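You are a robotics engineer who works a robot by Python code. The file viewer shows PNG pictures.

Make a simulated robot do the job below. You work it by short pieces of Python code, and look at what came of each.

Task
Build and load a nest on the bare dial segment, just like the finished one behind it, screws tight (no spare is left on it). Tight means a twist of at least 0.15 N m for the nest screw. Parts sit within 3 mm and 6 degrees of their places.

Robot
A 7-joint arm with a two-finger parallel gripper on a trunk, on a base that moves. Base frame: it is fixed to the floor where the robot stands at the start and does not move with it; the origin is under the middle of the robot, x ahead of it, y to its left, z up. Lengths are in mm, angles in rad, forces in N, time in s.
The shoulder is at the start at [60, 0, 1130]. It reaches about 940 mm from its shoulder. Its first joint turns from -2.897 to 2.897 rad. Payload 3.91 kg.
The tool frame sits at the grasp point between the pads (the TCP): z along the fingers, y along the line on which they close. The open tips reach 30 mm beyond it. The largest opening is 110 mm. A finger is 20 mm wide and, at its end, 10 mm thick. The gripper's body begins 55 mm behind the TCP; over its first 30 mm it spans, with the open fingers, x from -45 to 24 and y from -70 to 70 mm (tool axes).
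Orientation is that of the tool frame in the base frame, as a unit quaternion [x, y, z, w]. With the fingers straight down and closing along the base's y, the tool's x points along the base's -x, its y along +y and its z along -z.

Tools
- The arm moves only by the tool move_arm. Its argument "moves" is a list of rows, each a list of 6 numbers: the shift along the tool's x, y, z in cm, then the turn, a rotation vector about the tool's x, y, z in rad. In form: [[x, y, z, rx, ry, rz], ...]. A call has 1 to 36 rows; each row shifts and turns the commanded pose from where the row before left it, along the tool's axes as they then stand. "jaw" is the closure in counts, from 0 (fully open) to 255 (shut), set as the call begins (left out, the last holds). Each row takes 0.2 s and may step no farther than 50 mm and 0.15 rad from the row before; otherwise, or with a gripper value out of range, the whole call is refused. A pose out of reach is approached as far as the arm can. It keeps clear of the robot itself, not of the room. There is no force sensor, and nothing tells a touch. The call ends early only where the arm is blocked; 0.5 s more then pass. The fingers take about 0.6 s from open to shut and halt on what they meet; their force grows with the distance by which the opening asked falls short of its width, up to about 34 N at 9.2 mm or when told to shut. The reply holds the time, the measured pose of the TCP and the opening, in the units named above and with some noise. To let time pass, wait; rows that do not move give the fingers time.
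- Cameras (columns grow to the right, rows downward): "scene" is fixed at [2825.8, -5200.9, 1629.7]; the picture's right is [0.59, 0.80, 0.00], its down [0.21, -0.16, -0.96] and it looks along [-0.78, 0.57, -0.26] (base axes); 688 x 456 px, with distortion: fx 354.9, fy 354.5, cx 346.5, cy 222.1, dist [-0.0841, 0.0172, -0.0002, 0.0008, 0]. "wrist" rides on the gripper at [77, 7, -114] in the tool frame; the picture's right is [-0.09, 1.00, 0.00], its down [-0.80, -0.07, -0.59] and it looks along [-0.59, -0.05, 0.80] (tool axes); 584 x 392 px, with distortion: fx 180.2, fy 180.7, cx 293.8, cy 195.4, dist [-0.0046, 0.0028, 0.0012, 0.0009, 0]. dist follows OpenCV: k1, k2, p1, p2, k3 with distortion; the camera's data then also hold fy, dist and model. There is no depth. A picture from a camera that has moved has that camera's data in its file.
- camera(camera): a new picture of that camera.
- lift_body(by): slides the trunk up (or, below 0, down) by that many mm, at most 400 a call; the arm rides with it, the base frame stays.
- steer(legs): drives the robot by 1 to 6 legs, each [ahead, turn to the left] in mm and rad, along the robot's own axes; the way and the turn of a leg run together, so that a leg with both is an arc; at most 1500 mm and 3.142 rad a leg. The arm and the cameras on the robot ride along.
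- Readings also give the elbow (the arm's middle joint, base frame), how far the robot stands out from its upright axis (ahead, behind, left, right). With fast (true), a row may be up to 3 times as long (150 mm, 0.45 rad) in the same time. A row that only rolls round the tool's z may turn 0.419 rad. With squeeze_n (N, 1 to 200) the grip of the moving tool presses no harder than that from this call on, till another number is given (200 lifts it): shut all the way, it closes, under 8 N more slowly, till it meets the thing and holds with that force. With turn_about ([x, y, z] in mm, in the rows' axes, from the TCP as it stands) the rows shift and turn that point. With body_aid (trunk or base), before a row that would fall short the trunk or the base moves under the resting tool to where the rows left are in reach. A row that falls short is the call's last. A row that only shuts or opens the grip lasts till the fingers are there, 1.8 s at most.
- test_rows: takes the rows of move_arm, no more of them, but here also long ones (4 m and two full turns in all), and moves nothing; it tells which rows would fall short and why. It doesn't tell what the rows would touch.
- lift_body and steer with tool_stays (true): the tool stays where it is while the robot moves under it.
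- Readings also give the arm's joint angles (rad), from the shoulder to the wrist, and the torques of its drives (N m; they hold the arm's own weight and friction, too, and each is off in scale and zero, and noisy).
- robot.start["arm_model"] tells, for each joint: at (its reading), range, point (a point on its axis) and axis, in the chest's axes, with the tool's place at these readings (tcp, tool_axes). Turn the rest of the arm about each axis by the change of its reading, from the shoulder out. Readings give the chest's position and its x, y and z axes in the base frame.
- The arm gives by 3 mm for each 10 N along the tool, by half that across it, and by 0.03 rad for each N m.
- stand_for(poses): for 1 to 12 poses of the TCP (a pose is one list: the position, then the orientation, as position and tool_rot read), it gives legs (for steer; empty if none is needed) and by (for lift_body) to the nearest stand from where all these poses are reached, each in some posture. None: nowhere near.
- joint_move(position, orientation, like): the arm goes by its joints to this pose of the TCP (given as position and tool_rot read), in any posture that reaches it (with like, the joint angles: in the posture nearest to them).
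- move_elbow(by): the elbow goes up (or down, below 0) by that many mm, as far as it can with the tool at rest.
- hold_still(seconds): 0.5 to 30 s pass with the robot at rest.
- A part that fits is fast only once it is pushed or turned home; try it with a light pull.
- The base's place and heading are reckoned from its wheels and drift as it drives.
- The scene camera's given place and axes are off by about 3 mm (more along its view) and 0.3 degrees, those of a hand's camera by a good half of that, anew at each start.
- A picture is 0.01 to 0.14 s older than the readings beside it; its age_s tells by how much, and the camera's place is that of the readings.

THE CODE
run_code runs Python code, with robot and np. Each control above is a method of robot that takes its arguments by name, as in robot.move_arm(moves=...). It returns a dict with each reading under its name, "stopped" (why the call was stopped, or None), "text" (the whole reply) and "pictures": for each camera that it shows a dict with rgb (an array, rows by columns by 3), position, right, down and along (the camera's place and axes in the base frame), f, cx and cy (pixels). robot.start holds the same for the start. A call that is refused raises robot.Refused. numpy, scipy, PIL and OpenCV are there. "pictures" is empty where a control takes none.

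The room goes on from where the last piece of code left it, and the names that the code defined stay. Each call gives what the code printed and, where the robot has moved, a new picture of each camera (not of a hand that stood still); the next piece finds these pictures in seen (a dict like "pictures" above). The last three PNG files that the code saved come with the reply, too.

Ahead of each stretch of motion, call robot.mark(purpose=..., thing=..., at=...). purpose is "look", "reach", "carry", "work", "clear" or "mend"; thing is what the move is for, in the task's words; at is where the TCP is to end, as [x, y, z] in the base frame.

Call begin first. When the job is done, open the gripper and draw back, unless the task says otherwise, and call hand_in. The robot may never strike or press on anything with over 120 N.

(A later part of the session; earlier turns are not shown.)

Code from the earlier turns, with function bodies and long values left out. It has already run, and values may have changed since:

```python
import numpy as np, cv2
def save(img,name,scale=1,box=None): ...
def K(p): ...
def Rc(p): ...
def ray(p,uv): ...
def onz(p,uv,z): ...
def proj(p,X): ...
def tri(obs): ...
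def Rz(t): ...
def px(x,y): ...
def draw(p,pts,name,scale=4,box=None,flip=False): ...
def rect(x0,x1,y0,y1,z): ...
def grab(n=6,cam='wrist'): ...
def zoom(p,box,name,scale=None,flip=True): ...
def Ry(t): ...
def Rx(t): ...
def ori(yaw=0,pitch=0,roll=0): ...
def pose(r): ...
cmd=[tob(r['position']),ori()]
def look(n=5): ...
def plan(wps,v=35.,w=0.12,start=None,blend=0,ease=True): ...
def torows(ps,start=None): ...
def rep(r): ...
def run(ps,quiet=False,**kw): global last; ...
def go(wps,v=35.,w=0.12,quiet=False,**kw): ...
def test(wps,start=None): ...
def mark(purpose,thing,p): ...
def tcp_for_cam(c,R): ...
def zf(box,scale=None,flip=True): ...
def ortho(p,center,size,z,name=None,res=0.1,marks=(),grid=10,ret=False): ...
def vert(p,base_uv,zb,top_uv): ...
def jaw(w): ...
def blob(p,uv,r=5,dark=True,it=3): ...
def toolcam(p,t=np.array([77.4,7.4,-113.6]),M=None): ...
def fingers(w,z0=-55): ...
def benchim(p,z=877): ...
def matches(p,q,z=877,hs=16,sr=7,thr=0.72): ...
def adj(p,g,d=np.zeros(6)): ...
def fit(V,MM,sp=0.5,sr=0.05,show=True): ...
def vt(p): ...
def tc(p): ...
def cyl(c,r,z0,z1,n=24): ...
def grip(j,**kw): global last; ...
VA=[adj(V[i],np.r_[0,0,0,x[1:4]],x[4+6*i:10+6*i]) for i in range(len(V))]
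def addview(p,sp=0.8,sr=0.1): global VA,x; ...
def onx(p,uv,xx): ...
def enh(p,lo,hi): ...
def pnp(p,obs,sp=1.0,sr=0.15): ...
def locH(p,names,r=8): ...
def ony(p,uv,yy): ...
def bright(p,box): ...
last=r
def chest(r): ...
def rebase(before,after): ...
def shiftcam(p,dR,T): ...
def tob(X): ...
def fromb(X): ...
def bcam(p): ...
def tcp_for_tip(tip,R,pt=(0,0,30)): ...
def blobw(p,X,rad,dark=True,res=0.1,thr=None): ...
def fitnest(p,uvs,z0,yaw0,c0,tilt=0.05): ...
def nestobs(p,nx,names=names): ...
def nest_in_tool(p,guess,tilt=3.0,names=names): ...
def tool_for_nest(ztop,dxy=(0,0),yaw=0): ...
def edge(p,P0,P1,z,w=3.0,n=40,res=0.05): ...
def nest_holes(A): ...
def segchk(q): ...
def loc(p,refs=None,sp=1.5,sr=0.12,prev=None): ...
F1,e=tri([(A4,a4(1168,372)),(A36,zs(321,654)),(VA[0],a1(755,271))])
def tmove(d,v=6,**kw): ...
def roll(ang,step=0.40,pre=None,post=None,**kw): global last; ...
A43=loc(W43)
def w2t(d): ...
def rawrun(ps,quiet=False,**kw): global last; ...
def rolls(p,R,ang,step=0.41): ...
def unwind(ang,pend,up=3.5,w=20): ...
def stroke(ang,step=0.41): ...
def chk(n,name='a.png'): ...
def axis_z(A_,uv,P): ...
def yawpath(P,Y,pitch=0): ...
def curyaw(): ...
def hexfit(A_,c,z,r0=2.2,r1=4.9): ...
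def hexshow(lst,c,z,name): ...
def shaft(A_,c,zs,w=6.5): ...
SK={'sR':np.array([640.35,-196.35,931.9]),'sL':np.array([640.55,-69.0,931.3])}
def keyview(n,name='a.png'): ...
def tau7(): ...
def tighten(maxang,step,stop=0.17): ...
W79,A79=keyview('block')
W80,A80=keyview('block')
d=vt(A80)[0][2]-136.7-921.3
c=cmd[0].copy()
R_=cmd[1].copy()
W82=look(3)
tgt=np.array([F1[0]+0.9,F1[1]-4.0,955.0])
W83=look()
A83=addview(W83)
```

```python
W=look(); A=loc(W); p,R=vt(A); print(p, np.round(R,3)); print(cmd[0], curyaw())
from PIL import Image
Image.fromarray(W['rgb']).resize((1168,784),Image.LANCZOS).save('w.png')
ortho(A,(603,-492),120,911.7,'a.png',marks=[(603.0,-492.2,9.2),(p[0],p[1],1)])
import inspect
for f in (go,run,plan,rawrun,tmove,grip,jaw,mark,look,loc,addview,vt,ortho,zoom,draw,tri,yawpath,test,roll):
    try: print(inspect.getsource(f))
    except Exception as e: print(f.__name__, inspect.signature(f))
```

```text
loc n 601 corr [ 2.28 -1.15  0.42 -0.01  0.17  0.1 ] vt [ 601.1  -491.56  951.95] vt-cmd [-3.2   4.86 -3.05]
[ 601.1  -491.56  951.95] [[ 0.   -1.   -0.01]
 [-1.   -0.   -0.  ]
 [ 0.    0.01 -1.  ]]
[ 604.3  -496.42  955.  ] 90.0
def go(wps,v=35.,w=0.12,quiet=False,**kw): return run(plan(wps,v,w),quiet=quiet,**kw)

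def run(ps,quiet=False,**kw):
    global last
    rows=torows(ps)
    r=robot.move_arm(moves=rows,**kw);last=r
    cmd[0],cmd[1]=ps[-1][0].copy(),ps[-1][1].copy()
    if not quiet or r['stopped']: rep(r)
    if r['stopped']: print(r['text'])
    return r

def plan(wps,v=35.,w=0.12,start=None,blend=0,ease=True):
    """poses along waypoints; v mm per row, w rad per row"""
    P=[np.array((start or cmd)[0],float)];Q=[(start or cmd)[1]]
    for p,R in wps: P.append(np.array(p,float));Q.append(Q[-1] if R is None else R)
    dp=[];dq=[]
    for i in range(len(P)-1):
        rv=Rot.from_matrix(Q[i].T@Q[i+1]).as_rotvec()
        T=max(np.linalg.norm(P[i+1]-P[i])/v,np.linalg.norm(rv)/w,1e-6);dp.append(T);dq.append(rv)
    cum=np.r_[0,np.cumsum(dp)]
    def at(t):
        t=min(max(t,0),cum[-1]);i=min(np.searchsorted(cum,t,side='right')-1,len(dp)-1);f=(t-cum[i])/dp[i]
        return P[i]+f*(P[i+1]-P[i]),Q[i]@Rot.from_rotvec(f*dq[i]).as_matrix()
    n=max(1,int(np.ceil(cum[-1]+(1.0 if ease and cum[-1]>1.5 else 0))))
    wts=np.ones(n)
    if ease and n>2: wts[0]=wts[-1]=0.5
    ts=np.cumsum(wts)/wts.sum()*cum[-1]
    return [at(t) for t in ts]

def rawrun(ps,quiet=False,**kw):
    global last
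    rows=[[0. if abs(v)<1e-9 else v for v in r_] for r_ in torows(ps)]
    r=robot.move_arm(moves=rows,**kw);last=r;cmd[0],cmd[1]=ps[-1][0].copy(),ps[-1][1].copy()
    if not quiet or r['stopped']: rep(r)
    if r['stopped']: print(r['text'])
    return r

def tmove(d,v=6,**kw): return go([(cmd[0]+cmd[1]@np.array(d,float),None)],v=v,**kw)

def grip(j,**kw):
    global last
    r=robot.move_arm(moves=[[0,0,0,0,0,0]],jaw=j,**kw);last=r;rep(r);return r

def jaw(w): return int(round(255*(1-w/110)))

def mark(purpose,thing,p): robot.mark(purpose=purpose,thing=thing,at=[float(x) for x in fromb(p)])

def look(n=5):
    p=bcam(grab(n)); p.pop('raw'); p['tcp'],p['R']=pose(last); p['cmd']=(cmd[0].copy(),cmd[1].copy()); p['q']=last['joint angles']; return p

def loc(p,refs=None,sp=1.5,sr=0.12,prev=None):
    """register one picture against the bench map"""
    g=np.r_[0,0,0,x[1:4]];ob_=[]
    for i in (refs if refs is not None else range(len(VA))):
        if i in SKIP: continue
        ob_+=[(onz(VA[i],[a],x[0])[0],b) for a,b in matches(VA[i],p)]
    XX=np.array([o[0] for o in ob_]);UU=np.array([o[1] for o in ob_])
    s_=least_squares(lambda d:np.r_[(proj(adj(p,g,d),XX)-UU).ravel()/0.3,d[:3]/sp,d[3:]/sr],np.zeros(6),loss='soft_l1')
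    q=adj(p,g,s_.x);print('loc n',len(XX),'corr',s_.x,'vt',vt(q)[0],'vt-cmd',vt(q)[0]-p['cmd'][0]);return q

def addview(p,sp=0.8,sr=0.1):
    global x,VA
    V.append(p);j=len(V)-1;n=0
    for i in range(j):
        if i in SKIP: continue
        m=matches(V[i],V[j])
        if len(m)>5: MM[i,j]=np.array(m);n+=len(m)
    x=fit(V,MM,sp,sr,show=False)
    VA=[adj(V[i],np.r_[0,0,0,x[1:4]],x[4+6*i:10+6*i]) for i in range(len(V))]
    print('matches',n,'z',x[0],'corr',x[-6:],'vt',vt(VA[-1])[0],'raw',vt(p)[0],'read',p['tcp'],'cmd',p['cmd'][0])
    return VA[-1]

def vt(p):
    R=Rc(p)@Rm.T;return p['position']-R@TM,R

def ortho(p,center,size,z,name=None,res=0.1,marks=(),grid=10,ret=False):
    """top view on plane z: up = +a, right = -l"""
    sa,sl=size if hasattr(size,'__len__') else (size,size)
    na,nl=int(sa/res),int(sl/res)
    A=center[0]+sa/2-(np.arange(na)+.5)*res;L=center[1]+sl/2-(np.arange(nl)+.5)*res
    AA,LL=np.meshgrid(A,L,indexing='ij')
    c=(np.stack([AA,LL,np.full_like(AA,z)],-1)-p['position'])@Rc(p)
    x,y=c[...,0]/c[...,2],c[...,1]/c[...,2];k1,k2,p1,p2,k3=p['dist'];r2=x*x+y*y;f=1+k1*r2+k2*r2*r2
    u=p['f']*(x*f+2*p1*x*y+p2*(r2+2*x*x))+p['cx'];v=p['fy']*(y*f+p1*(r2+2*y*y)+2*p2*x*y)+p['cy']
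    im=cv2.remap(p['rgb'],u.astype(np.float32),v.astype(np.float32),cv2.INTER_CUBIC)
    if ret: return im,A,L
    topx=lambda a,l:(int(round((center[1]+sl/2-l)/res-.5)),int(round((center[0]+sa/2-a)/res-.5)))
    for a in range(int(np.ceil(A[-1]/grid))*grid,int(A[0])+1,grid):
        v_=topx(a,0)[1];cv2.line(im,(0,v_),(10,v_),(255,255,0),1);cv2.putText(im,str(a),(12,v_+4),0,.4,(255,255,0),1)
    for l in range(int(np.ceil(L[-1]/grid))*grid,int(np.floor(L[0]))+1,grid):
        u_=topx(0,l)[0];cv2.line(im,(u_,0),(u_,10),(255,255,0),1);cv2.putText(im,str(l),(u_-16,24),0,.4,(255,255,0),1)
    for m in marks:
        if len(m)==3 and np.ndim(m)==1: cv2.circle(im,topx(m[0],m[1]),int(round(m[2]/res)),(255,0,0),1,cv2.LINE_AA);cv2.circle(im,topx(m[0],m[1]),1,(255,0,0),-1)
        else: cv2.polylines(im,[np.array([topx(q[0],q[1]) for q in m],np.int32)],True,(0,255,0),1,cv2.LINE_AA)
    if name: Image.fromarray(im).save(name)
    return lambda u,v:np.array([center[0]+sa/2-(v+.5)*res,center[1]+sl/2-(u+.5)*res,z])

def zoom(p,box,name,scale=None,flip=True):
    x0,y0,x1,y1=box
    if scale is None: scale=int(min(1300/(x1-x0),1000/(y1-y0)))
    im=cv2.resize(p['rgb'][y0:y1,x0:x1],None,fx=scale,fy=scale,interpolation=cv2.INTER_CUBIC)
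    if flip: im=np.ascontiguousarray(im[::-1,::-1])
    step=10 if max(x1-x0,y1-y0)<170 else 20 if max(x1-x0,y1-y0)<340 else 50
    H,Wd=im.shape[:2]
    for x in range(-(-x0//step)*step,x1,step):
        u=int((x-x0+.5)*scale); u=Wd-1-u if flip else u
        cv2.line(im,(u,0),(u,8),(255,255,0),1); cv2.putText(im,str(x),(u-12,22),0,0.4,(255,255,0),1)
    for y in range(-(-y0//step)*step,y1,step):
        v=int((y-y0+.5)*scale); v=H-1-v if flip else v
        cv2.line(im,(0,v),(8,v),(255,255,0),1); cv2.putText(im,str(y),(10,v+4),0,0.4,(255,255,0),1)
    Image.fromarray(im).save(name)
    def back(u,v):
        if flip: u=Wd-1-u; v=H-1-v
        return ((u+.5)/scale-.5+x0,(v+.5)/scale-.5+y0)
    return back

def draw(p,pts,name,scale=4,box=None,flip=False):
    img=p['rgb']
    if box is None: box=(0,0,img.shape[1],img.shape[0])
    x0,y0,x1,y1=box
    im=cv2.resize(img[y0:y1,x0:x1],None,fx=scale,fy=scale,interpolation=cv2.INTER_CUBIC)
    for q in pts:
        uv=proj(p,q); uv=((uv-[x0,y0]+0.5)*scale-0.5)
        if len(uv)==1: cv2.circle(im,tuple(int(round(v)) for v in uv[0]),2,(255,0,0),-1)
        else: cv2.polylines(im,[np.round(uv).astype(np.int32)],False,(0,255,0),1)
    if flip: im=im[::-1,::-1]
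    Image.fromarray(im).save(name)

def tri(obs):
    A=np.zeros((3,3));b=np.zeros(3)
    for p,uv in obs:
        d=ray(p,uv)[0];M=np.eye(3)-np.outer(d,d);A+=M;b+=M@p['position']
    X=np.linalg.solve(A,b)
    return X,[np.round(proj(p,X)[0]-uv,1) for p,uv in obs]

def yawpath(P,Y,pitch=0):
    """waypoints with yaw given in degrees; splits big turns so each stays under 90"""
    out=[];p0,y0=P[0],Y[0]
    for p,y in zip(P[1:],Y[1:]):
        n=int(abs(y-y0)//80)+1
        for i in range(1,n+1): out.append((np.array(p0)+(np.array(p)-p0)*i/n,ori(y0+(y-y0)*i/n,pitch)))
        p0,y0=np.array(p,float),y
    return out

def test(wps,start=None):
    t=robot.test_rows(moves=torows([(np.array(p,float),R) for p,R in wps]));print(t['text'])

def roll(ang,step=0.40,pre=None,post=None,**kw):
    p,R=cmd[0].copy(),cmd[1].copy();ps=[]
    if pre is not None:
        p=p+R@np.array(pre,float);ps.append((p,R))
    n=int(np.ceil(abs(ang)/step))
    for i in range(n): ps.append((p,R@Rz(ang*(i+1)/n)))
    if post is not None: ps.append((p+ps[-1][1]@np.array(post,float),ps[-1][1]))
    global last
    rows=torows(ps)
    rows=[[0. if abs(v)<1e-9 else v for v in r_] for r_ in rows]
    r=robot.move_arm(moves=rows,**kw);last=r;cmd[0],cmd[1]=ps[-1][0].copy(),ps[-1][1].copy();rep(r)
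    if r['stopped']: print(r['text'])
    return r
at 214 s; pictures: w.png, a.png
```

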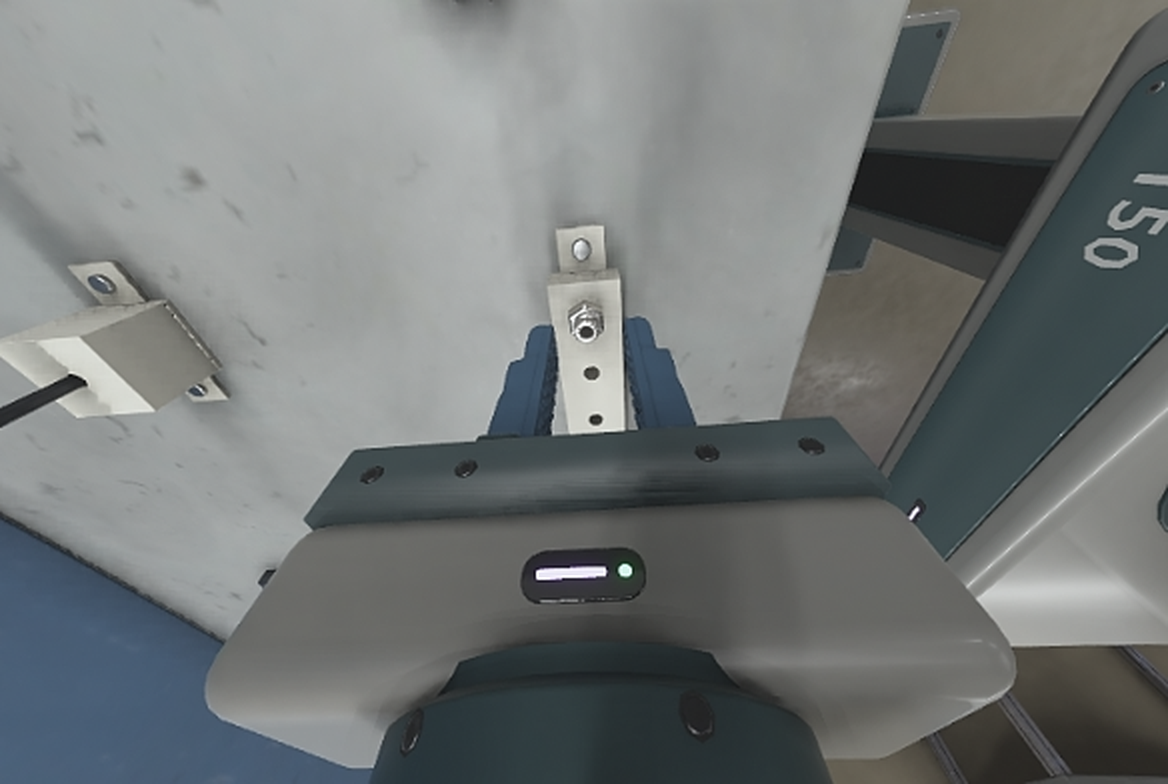

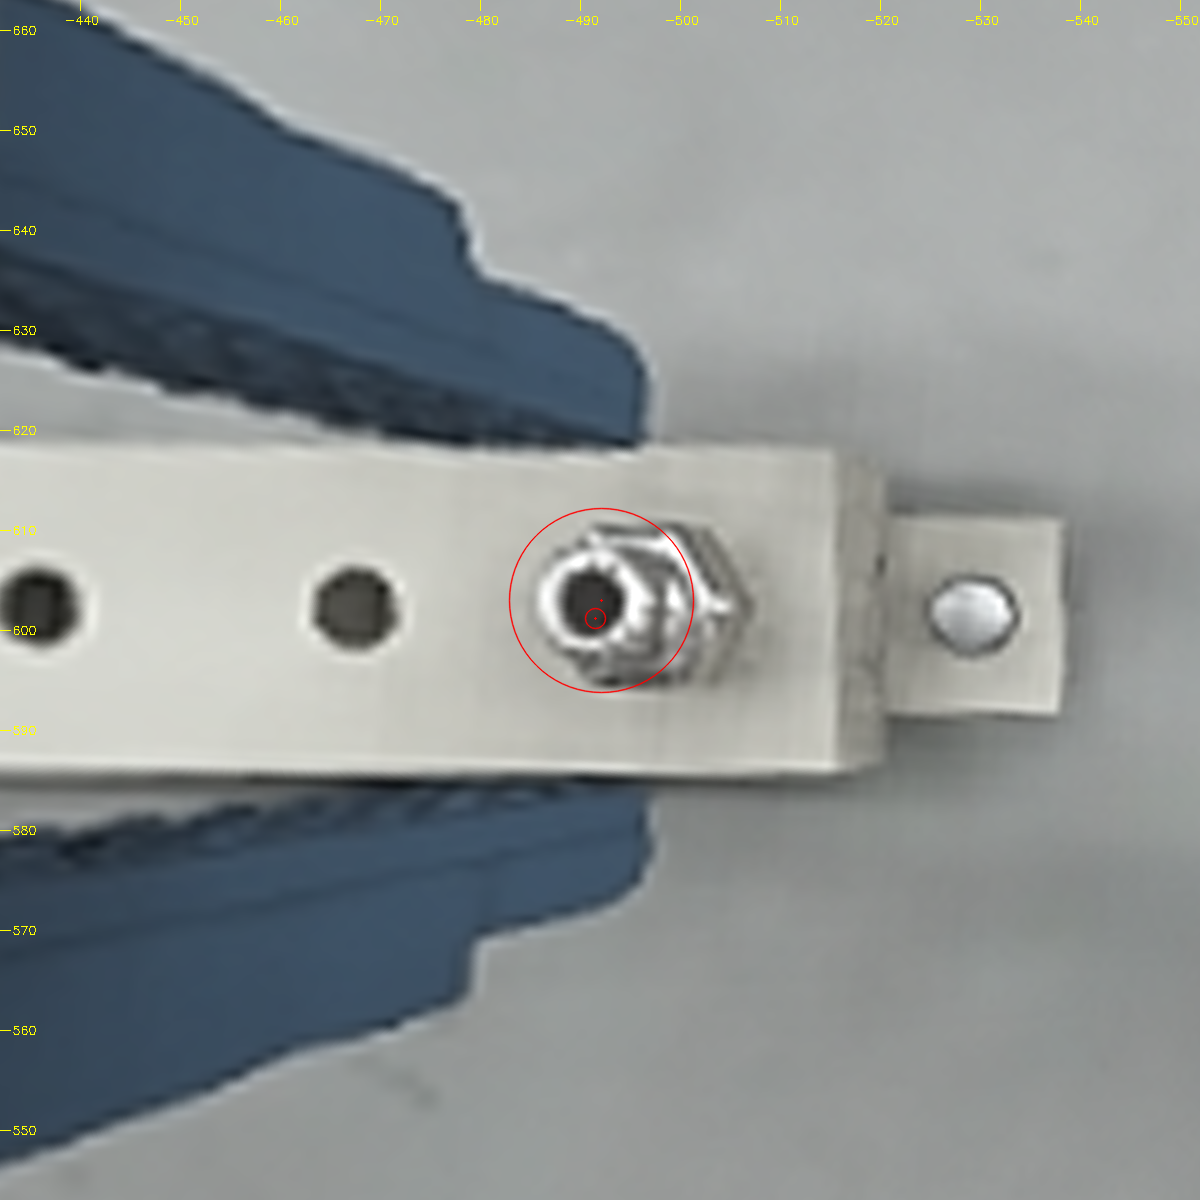

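```python
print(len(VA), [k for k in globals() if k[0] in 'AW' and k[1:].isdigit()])
ortho(VA[1],(893,-135),(150,170),925,'a.png',res=0.14)
ortho(VA[2],(893,-135),(150,170),925,'b.png',res=0.14)
ortho(A43,(642,-135),(150,170),923.2,'c.png',res=0.14,marks=[(634.0,-159.8,6.6)])
print(VA[1]['position'],VA[2]['position'],A43['position'])
```

```text
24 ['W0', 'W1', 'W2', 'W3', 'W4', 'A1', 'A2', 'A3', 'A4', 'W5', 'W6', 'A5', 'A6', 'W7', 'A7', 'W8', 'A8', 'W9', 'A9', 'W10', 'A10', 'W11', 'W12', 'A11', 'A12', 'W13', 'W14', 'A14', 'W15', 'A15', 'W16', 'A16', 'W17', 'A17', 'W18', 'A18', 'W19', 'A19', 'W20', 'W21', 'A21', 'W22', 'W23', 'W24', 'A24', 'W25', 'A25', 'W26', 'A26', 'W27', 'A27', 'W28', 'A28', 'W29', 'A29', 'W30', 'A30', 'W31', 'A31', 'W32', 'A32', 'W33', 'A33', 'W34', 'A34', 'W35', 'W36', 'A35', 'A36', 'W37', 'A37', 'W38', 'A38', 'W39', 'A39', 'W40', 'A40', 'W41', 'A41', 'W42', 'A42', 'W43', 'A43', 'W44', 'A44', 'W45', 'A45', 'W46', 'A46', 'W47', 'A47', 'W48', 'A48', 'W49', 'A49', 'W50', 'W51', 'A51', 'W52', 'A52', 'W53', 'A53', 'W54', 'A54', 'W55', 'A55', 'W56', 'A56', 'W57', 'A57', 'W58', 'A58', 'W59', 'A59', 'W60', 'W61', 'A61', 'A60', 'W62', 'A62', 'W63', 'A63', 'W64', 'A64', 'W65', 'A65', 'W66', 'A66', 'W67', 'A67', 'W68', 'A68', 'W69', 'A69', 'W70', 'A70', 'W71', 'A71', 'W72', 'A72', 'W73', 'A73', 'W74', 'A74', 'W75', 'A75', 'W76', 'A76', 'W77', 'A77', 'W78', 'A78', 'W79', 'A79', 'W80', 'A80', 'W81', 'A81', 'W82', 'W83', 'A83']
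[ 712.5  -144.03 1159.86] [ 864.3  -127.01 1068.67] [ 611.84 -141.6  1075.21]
at 214 s; pictures: a.png, b.png, c.png
```

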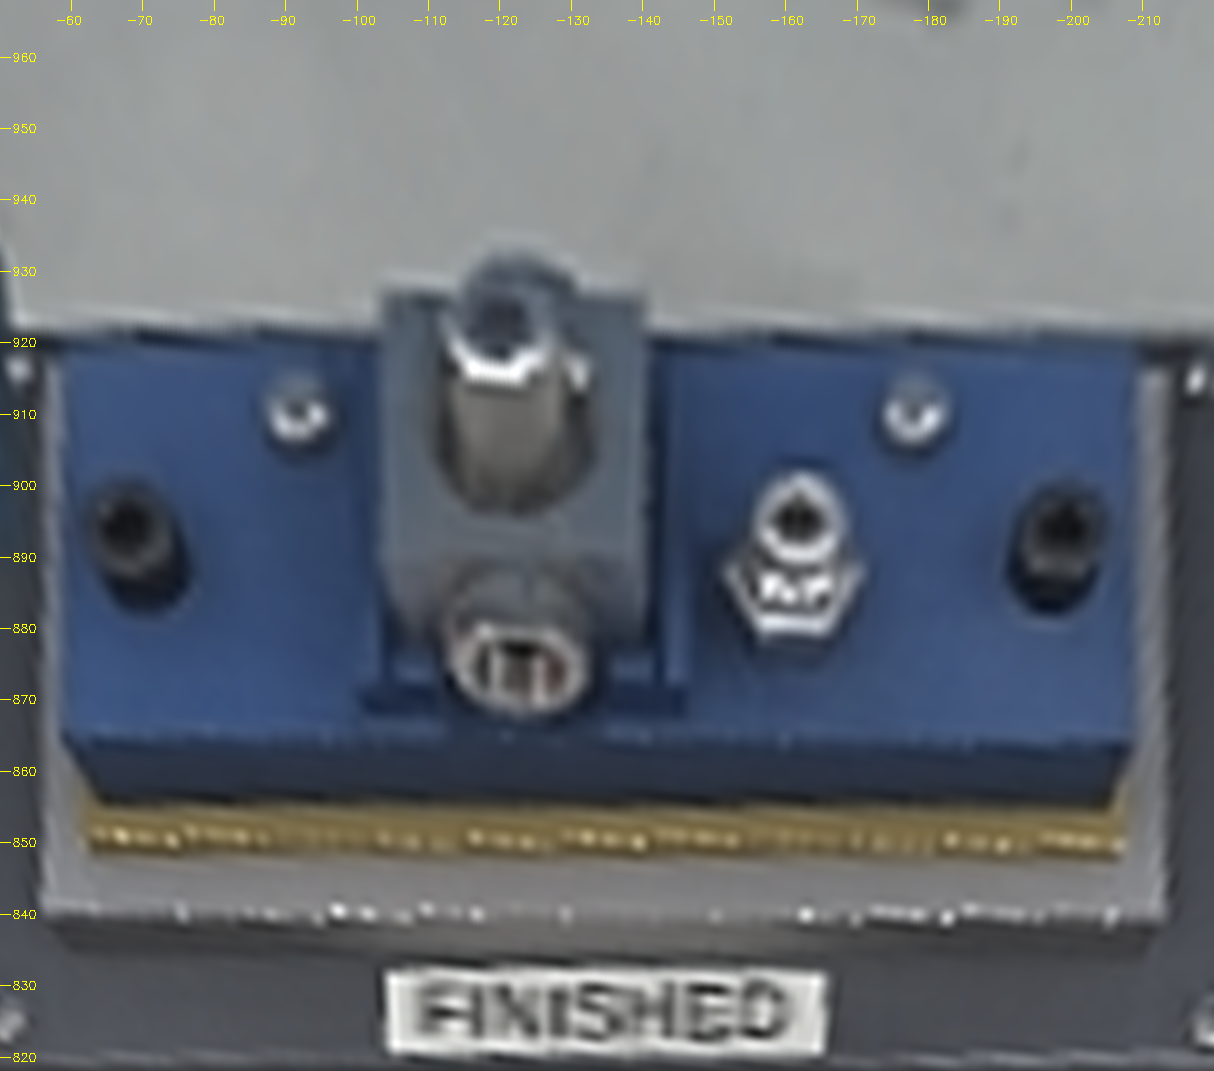

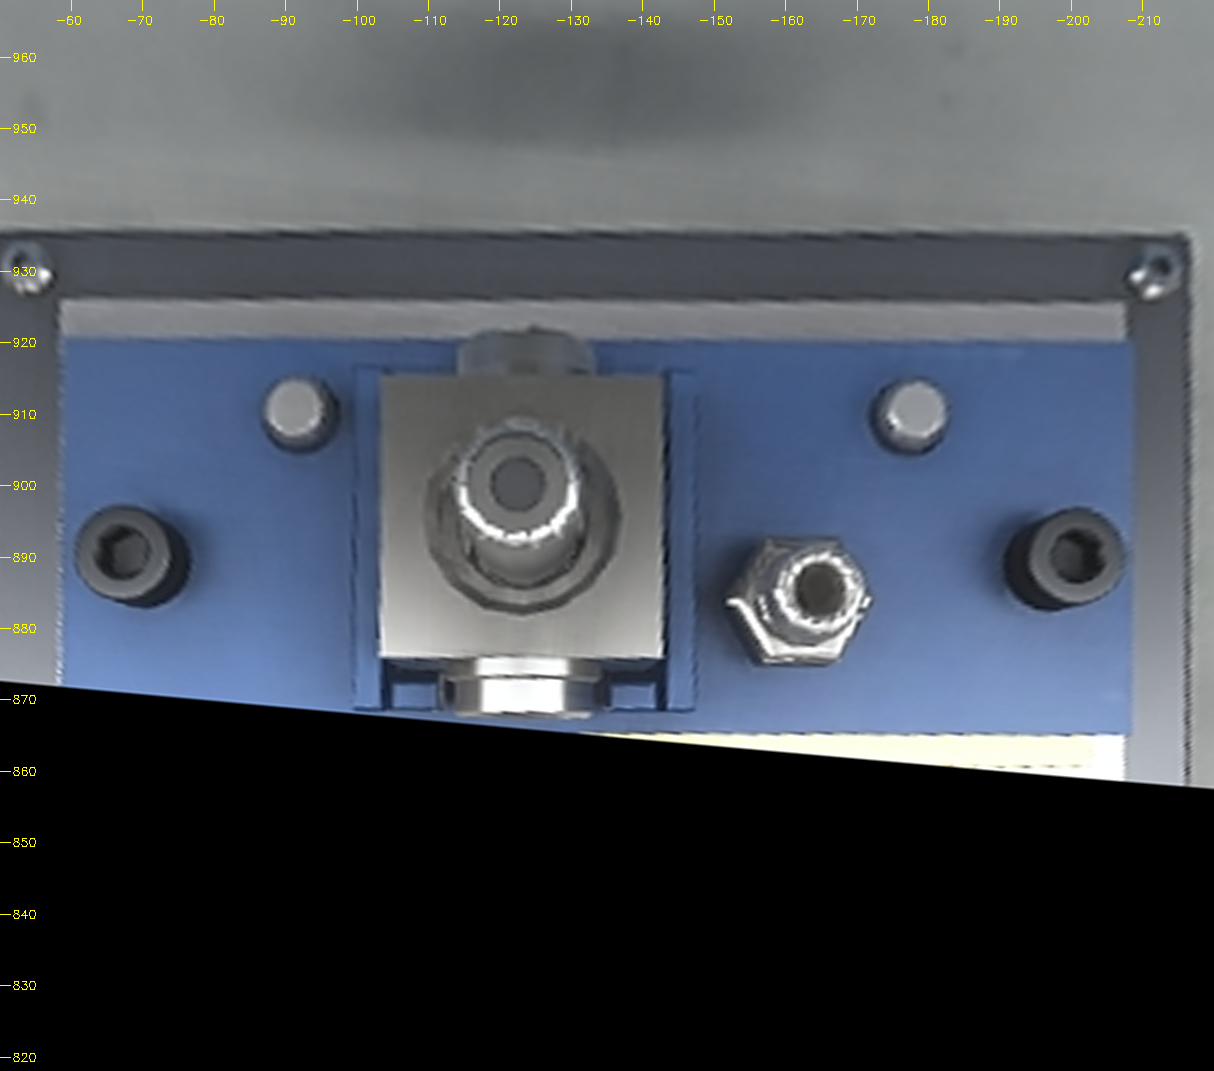

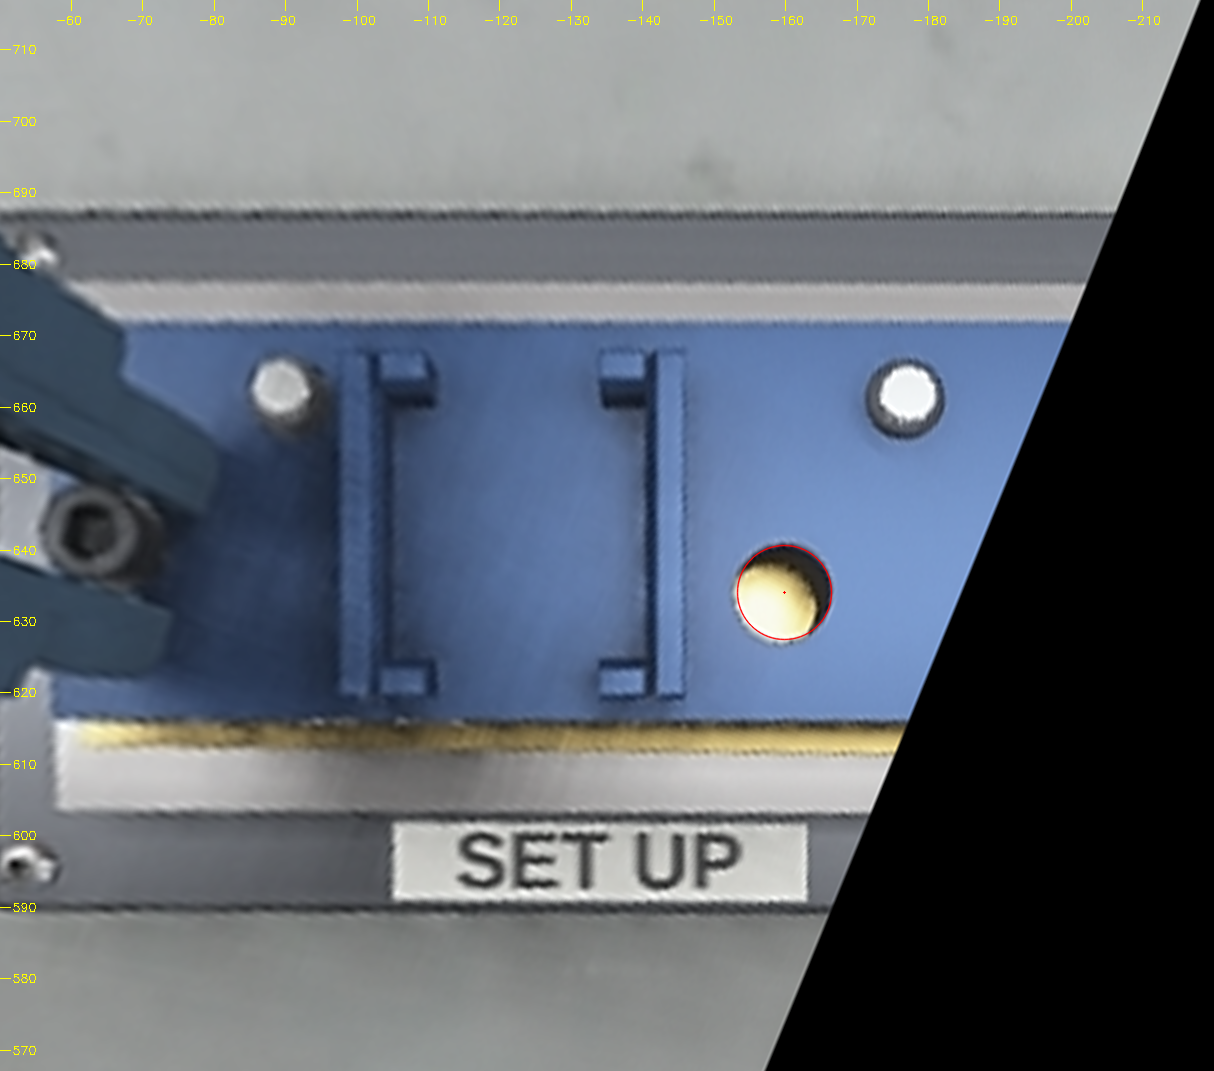

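```python
tg=np.array([605.6,-496.42,928.9])
mark('reach','fitting',tg)
go([(np.array([605.6,-496.42,945]),None),(tg,None)],v=12)
W84=look(); A84=loc(W84); p,R=vt(A84)
ortho(A84,(603,-492),80,911.7,'a.png',marks=[(602.8,-491.7,5.5),(p[0],p[1],1)],res=0.08)
print(last['joint torques'] if 'joint torques' in last else last.keys())
```

```text
t 214.9 tcp [ 602.29 -495.95  927.3 ] err [-3.31  0.47 -1.6 ] rot err deg [-0.06  0.1  -0.14] w 30.3 stopped None
   q [0.063, 0.426, -0.047, 2.443, 0.068, 0.274, -1.745] tau [-1.2, -12.13, 0.26, -3.4, 0.06, 0.03, 0.0] chest z 1129.3
loc n 459 corr [ 3.38 -2.27  1.17  0.01  0.09  0.06] vt [ 604.58 -492.41  926.47] vt-cmd [-1.02  4.01 -2.43]
[-1.2, -12.13, 0.26, -3.4, 0.06, 0.03, 0.0]
at 215 s; pictures: scene, wrist, a.png
```

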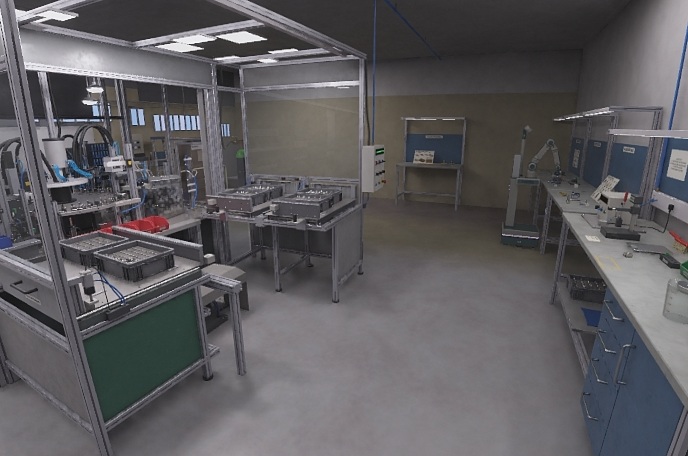

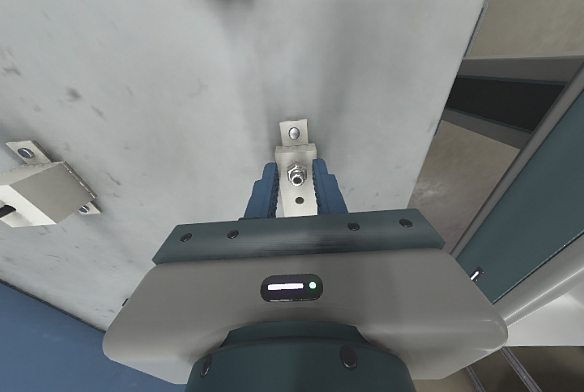

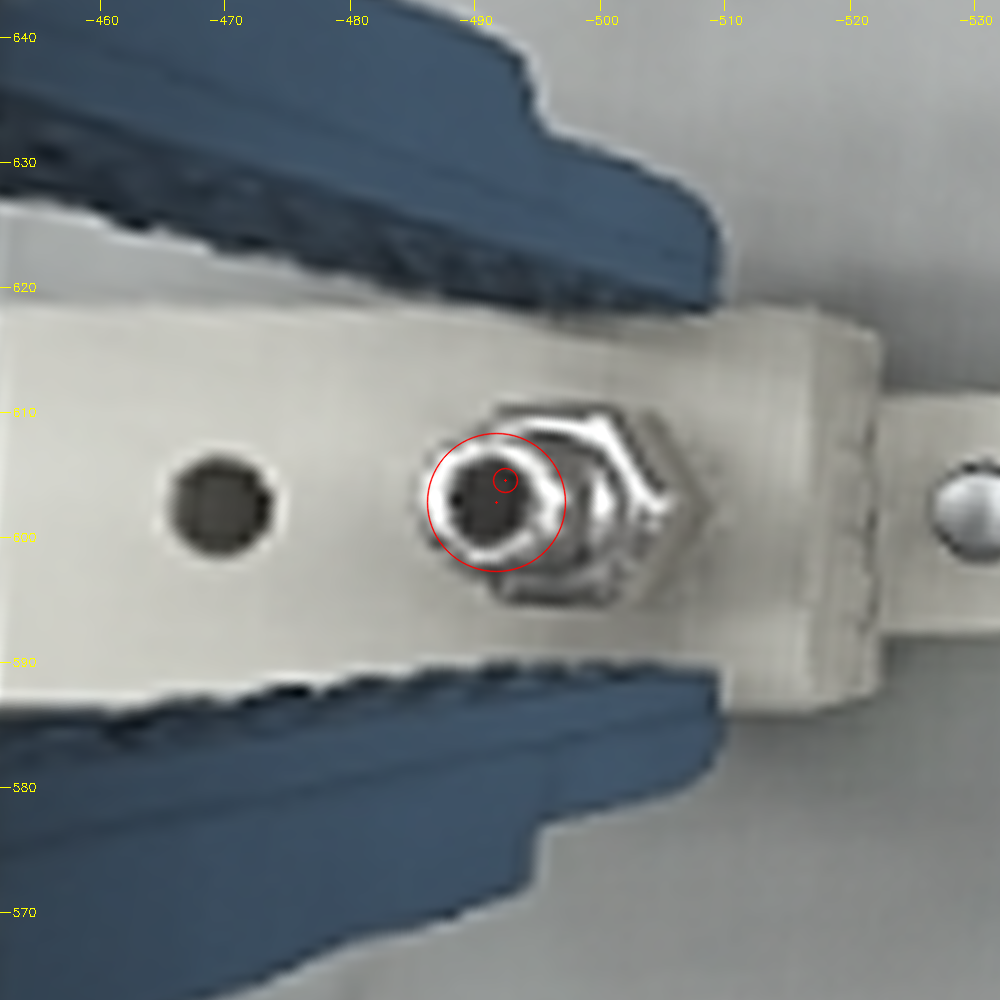

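```python
p=cmd[0]+np.array([-0.9,0.3,-0.4])
run([(p,cmd[1]),(p,cmd[1]),(p,cmd[1]),(p,cmd[1])],jaw=255)
W85=look(); A85=loc(W85); p,R=vt(A85)
ortho(A85,(603,-492),80,911.7,'a.png',marks=[(602.8,-491.7,5.5),(p[0],p[1],1)],res=0.08)
```

```text
t 215.7 tcp [ 603.32 -495.41  928.5 ] err [-1.38  0.71  0.  ] rot err deg [-0.06  0.1  -0.14] w 15.8 stopped None
   q [0.065, 0.428, -0.047, 2.447, 0.068, 0.271, -1.747] tau [-1.16, -11.35, 0.56, -2.91, 0.11, 0.22, -0.07] chest z 1129.3
loc n 500 corr [ 3.65 -1.74  1.46 -0.03  0.09  0.06] vt [ 603.78 -492.63  926.24] vt-cmd [-0.92  3.49 -2.26]
at 216 s; pictures: scene, wrist, a.png
```

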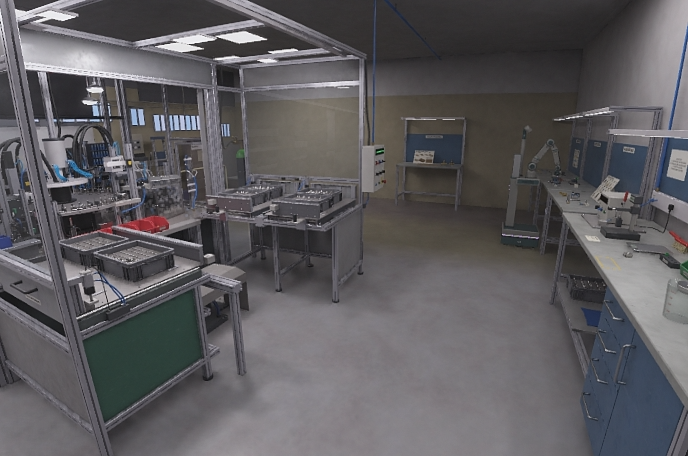

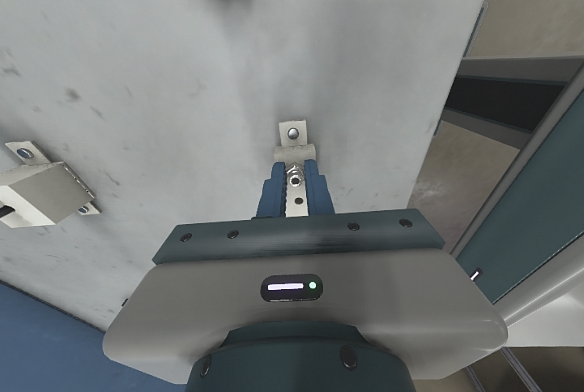

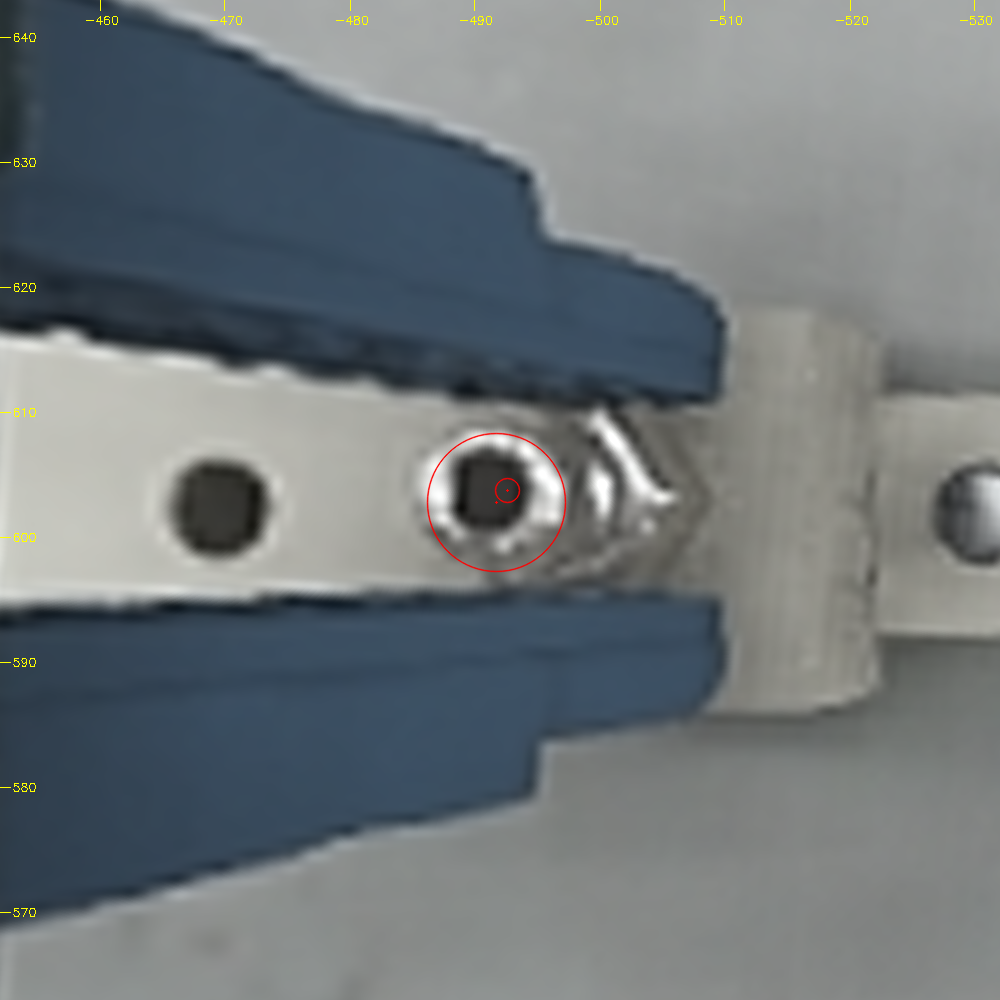

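```python
mark('carry','fitting',[635.3,-163,953])
go([(cmd[0]+[0,0,16],None)],v=6) if False else None
c=cmd[0].copy()
ps=[(c+[0,0,dz],cmd[1]) for dz in (3,8,14,22,32,40)]
run(ps)
W86=look(); A86=loc(W86); p,R=vt(A86)
zoom(W86,(255,120,335,215),'a.png')
zoom(W85,(255,120,335,215),'b.png')
ortho(VA[0],(750,-330),(560,700),900,'c.png',res=0.6,grid=50)
```

```text
t 217.3 tcp [ 602.35 -496.23  966.  ] err [-2.35 -0.11 -2.5 ] rot err deg [-0.06  0.1  -0.14] w 15.8 stopped None
   q [0.052, 0.311, -0.061, 2.438, 0.045, 0.394, -1.726] tau [-1.26, -11.16, 0.53, -4.17, 0.02, 0.13, -0.04] chest z 1129.2
loc n 598 corr [ 2.24 -0.98  1.08 -0.04  0.14  0.13] vt [ 603.51 -492.93  964.89] vt-cmd [-1.19  3.19 -3.61]
at 217 s; pictures: scene, wrist, a.png, b.png, c.png
```

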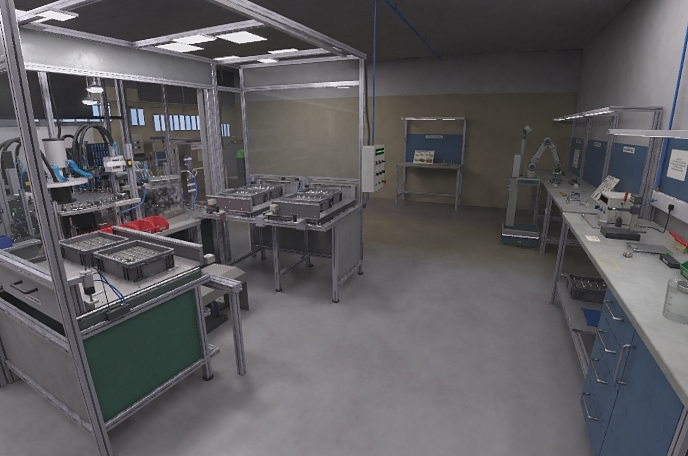

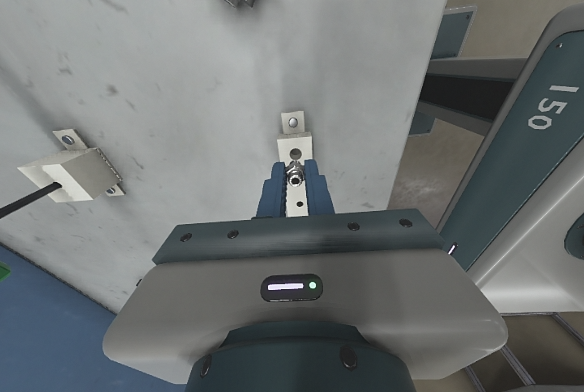

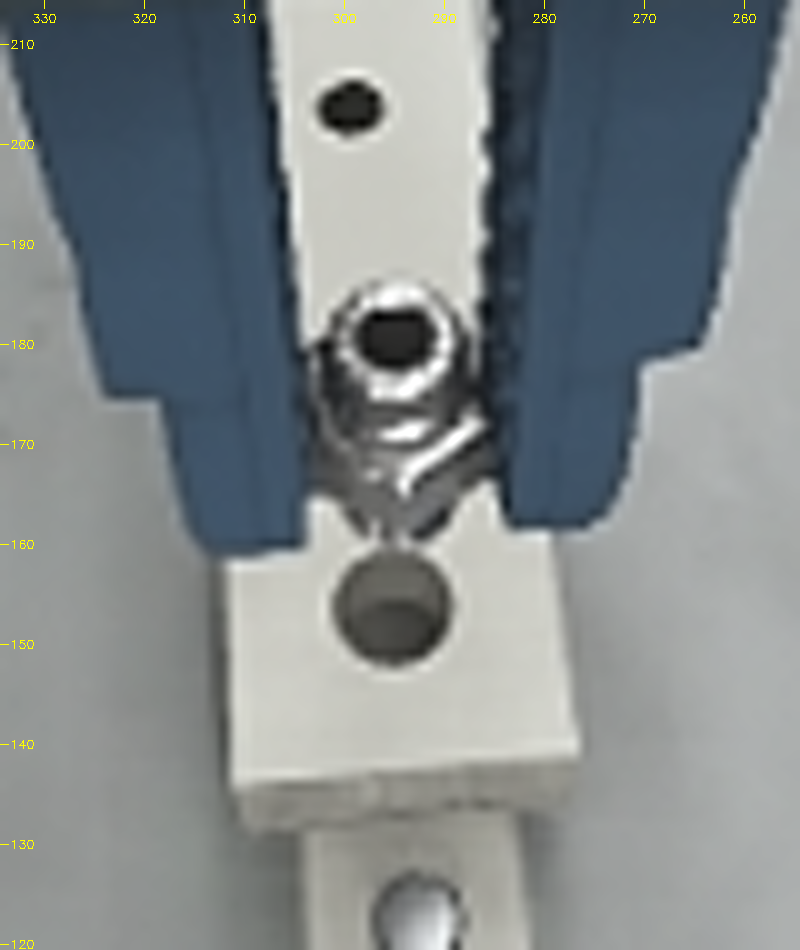

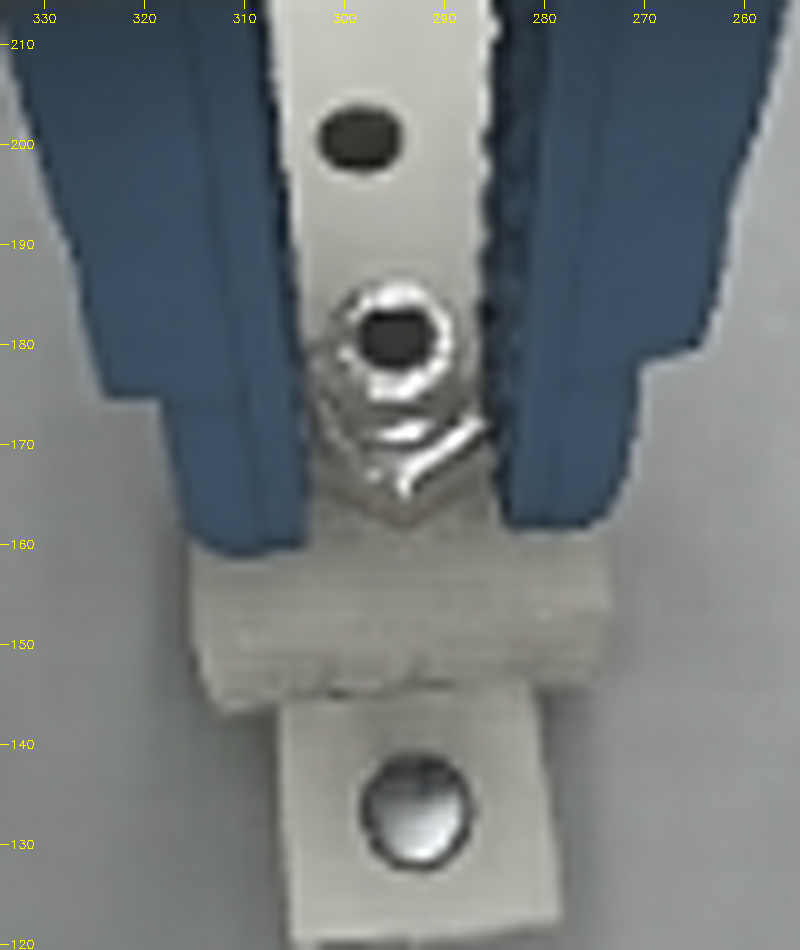

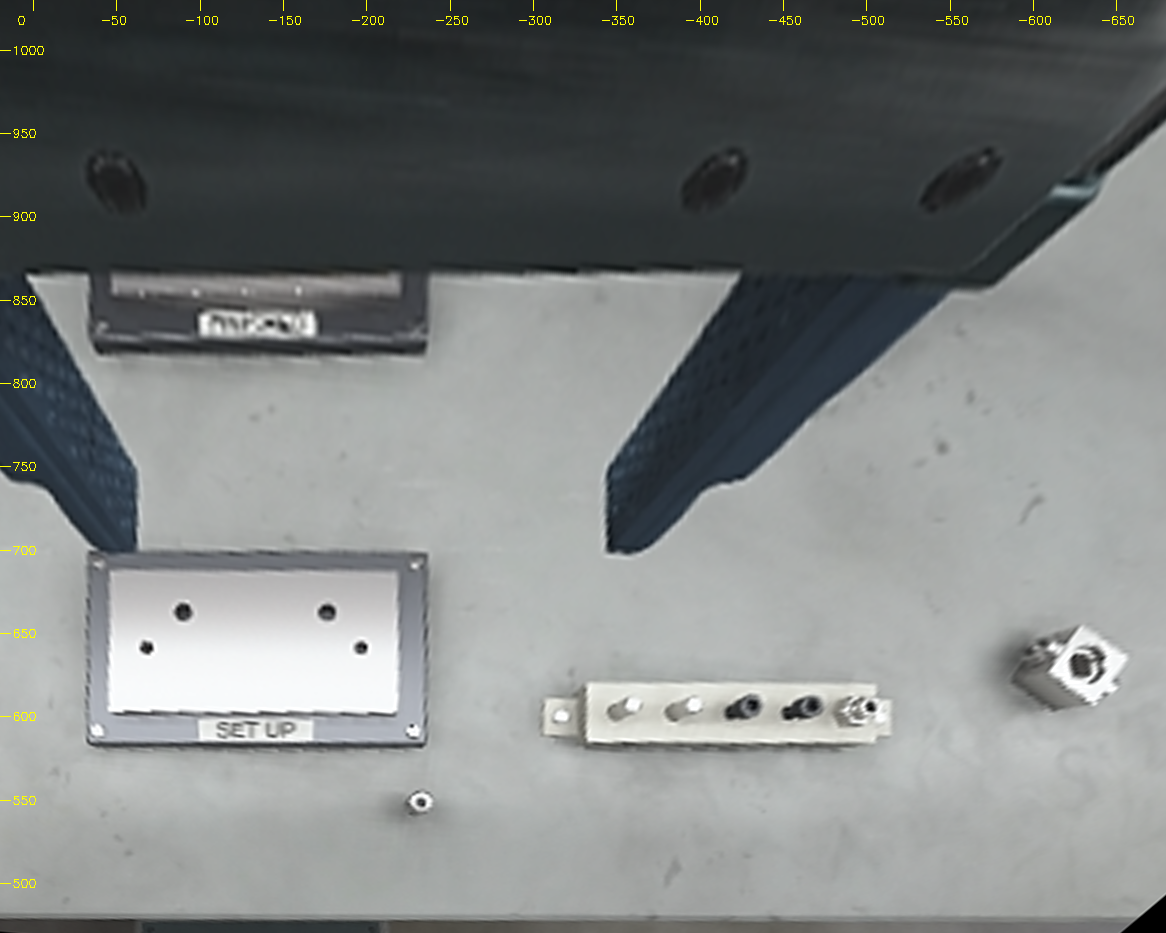

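```python
ortho(A86,(603,-492),50,893.8,'a.png',marks=[(602.6,-492.0,6.6)],res=0.05,grid=5)
p85,R85=vt(A85)
print(p85)
for Ax in (A85,A86):
    p,R=vt(Ax)
    X=onz(Ax,[(295,180.6)],p[2]-(926.24-911.7))[0]; print(X, R.T@(X-p))
# hole in nest from several views
ims=[]
for nm in ('A41','A42','A43','A44','A45','A46','A47','A48','A49'):
    Ax=globals()[nm]
    im,_,_=ortho(Ax,(634,-159.8),30,923.2,res=0.1,ret=True)
    im=im.copy(); cv2.circle(im,(150,150),66,(255,0,0),1); cv2.putText(im,nm,(5,15),0,.5,(255,255,0),1); ims.append(im); print(nm,Ax['position'])
Image.fromarray(np.vstack([np.hstack(ims[i:i+3]) for i in (0,3,6)])).save('b.png')
```

```text
[ 603.78 -492.63  926.24]
[ 603.64 -491.22  911.7 ] [-1.43  0.08 14.54]
[ 603.37 -491.53  950.35] [-1.43  0.08 14.54]
A41 [ 712.69  -34.41 1086.3 ]
A42 [ 711.66  -34.43 1074.99]
A43 [ 611.84 -141.6  1075.21]
A44 [ 673.92    2.49 1074.  ]
A45 [ 712.47  -33.86 1074.22]
A46 [ 674.29    2.92 1073.36]
A47 [ 711.67  -32.84 1071.6 ]
A48 [ 674.07    3.09 1070.55]
A49 [ 674.47    1.81 1070.08]
at 217 s; pictures: a.png, b.png
```

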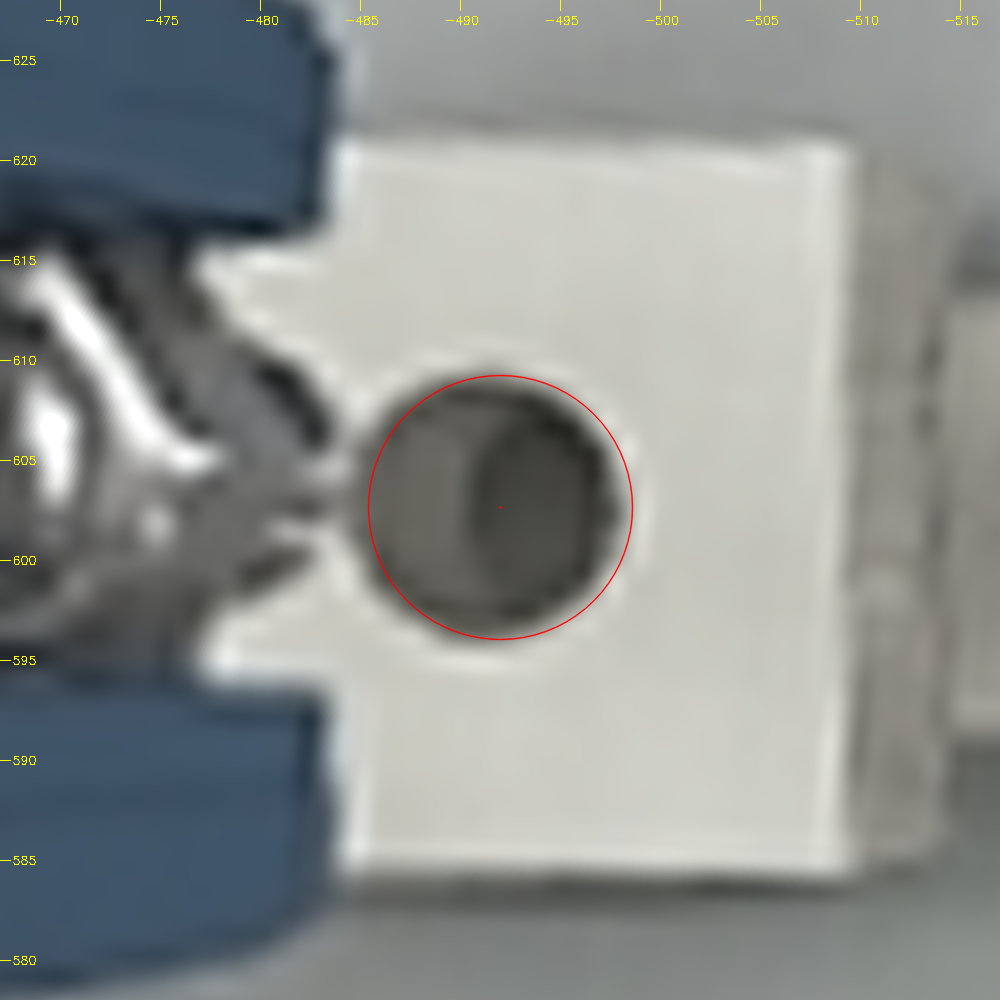

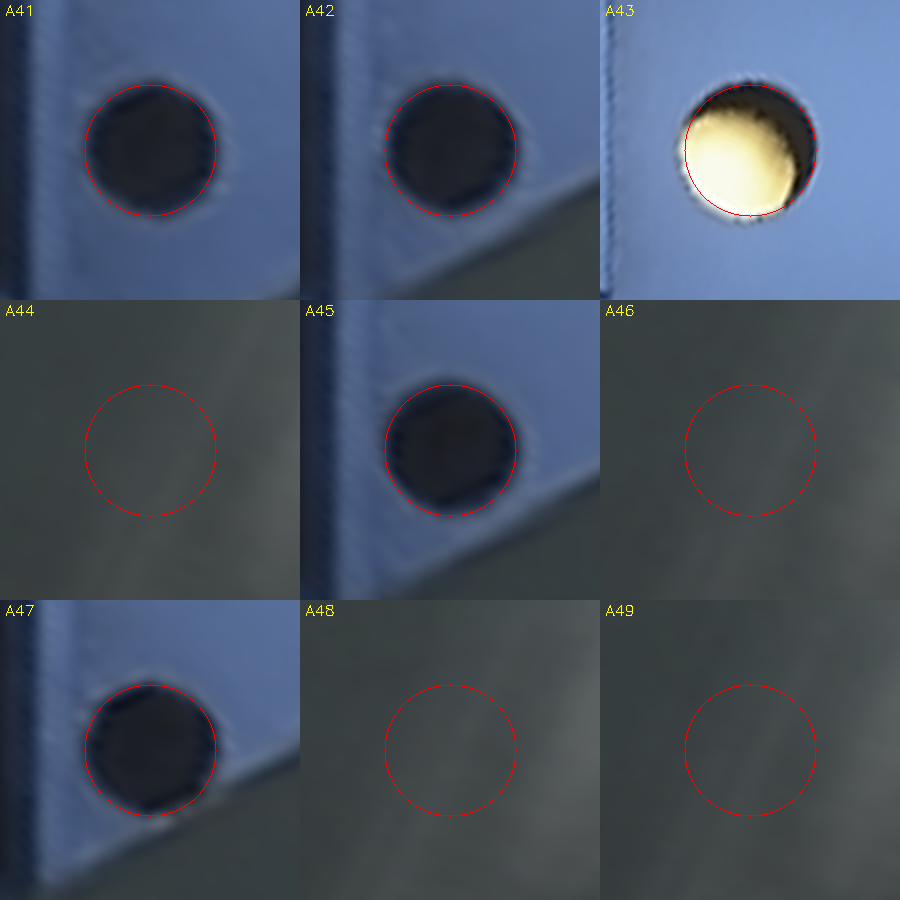

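```python
mark('carry','fitting',[635.3,-164.5,958])
go([(np.array([610,-440,996.]),None),(np.array([633.5,-200,998.]),None),(np.array([635.3,-164.5,992.]),None),(np.array([635.3,-164.5,976.]),None)],v=38)
W87=look(); A87=loc(W87); p,R=vt(A87)
FT=np.array([-1.43,0.08,14.54])
tip=p+R@(FT+[0,0,28]); print('stub end',tip)
ortho(A87,(634,-160),70,923.2,'a.png',marks=[(634.0,-159.8,6.6),(tip[0],tip[1],1),(640.4,-196.2,2),(661.4,-176.15,4)],res=0.07)
zoom(W87,(255,120,335,215),'b.png')
```

```text
t 220.0 tcp [ 632.94 -164.5   974.8 ] err [-2.36  0.   -1.2 ] rot err deg [-0.06  0.1  -0.14] w 15.8 stopped None
   q [-0.679, 0.522, 0.031, 1.993, -0.026, 0.628, -0.846] tau [-0.53, -15.21, 0.71, -7.03, 0.12, 0.09, -0.09] chest z 1129.4
loc n 322 corr [ 1.13 -1.27  0.61 -0.14 -0.05  0.09] vt [ 633.87 -162.15  972.28] vt-cmd [-1.43  2.35 -3.72]
stub end [ 633.63 -160.83  929.74]
at 220 s; pictures: scene, wrist, a.png, b.png
```

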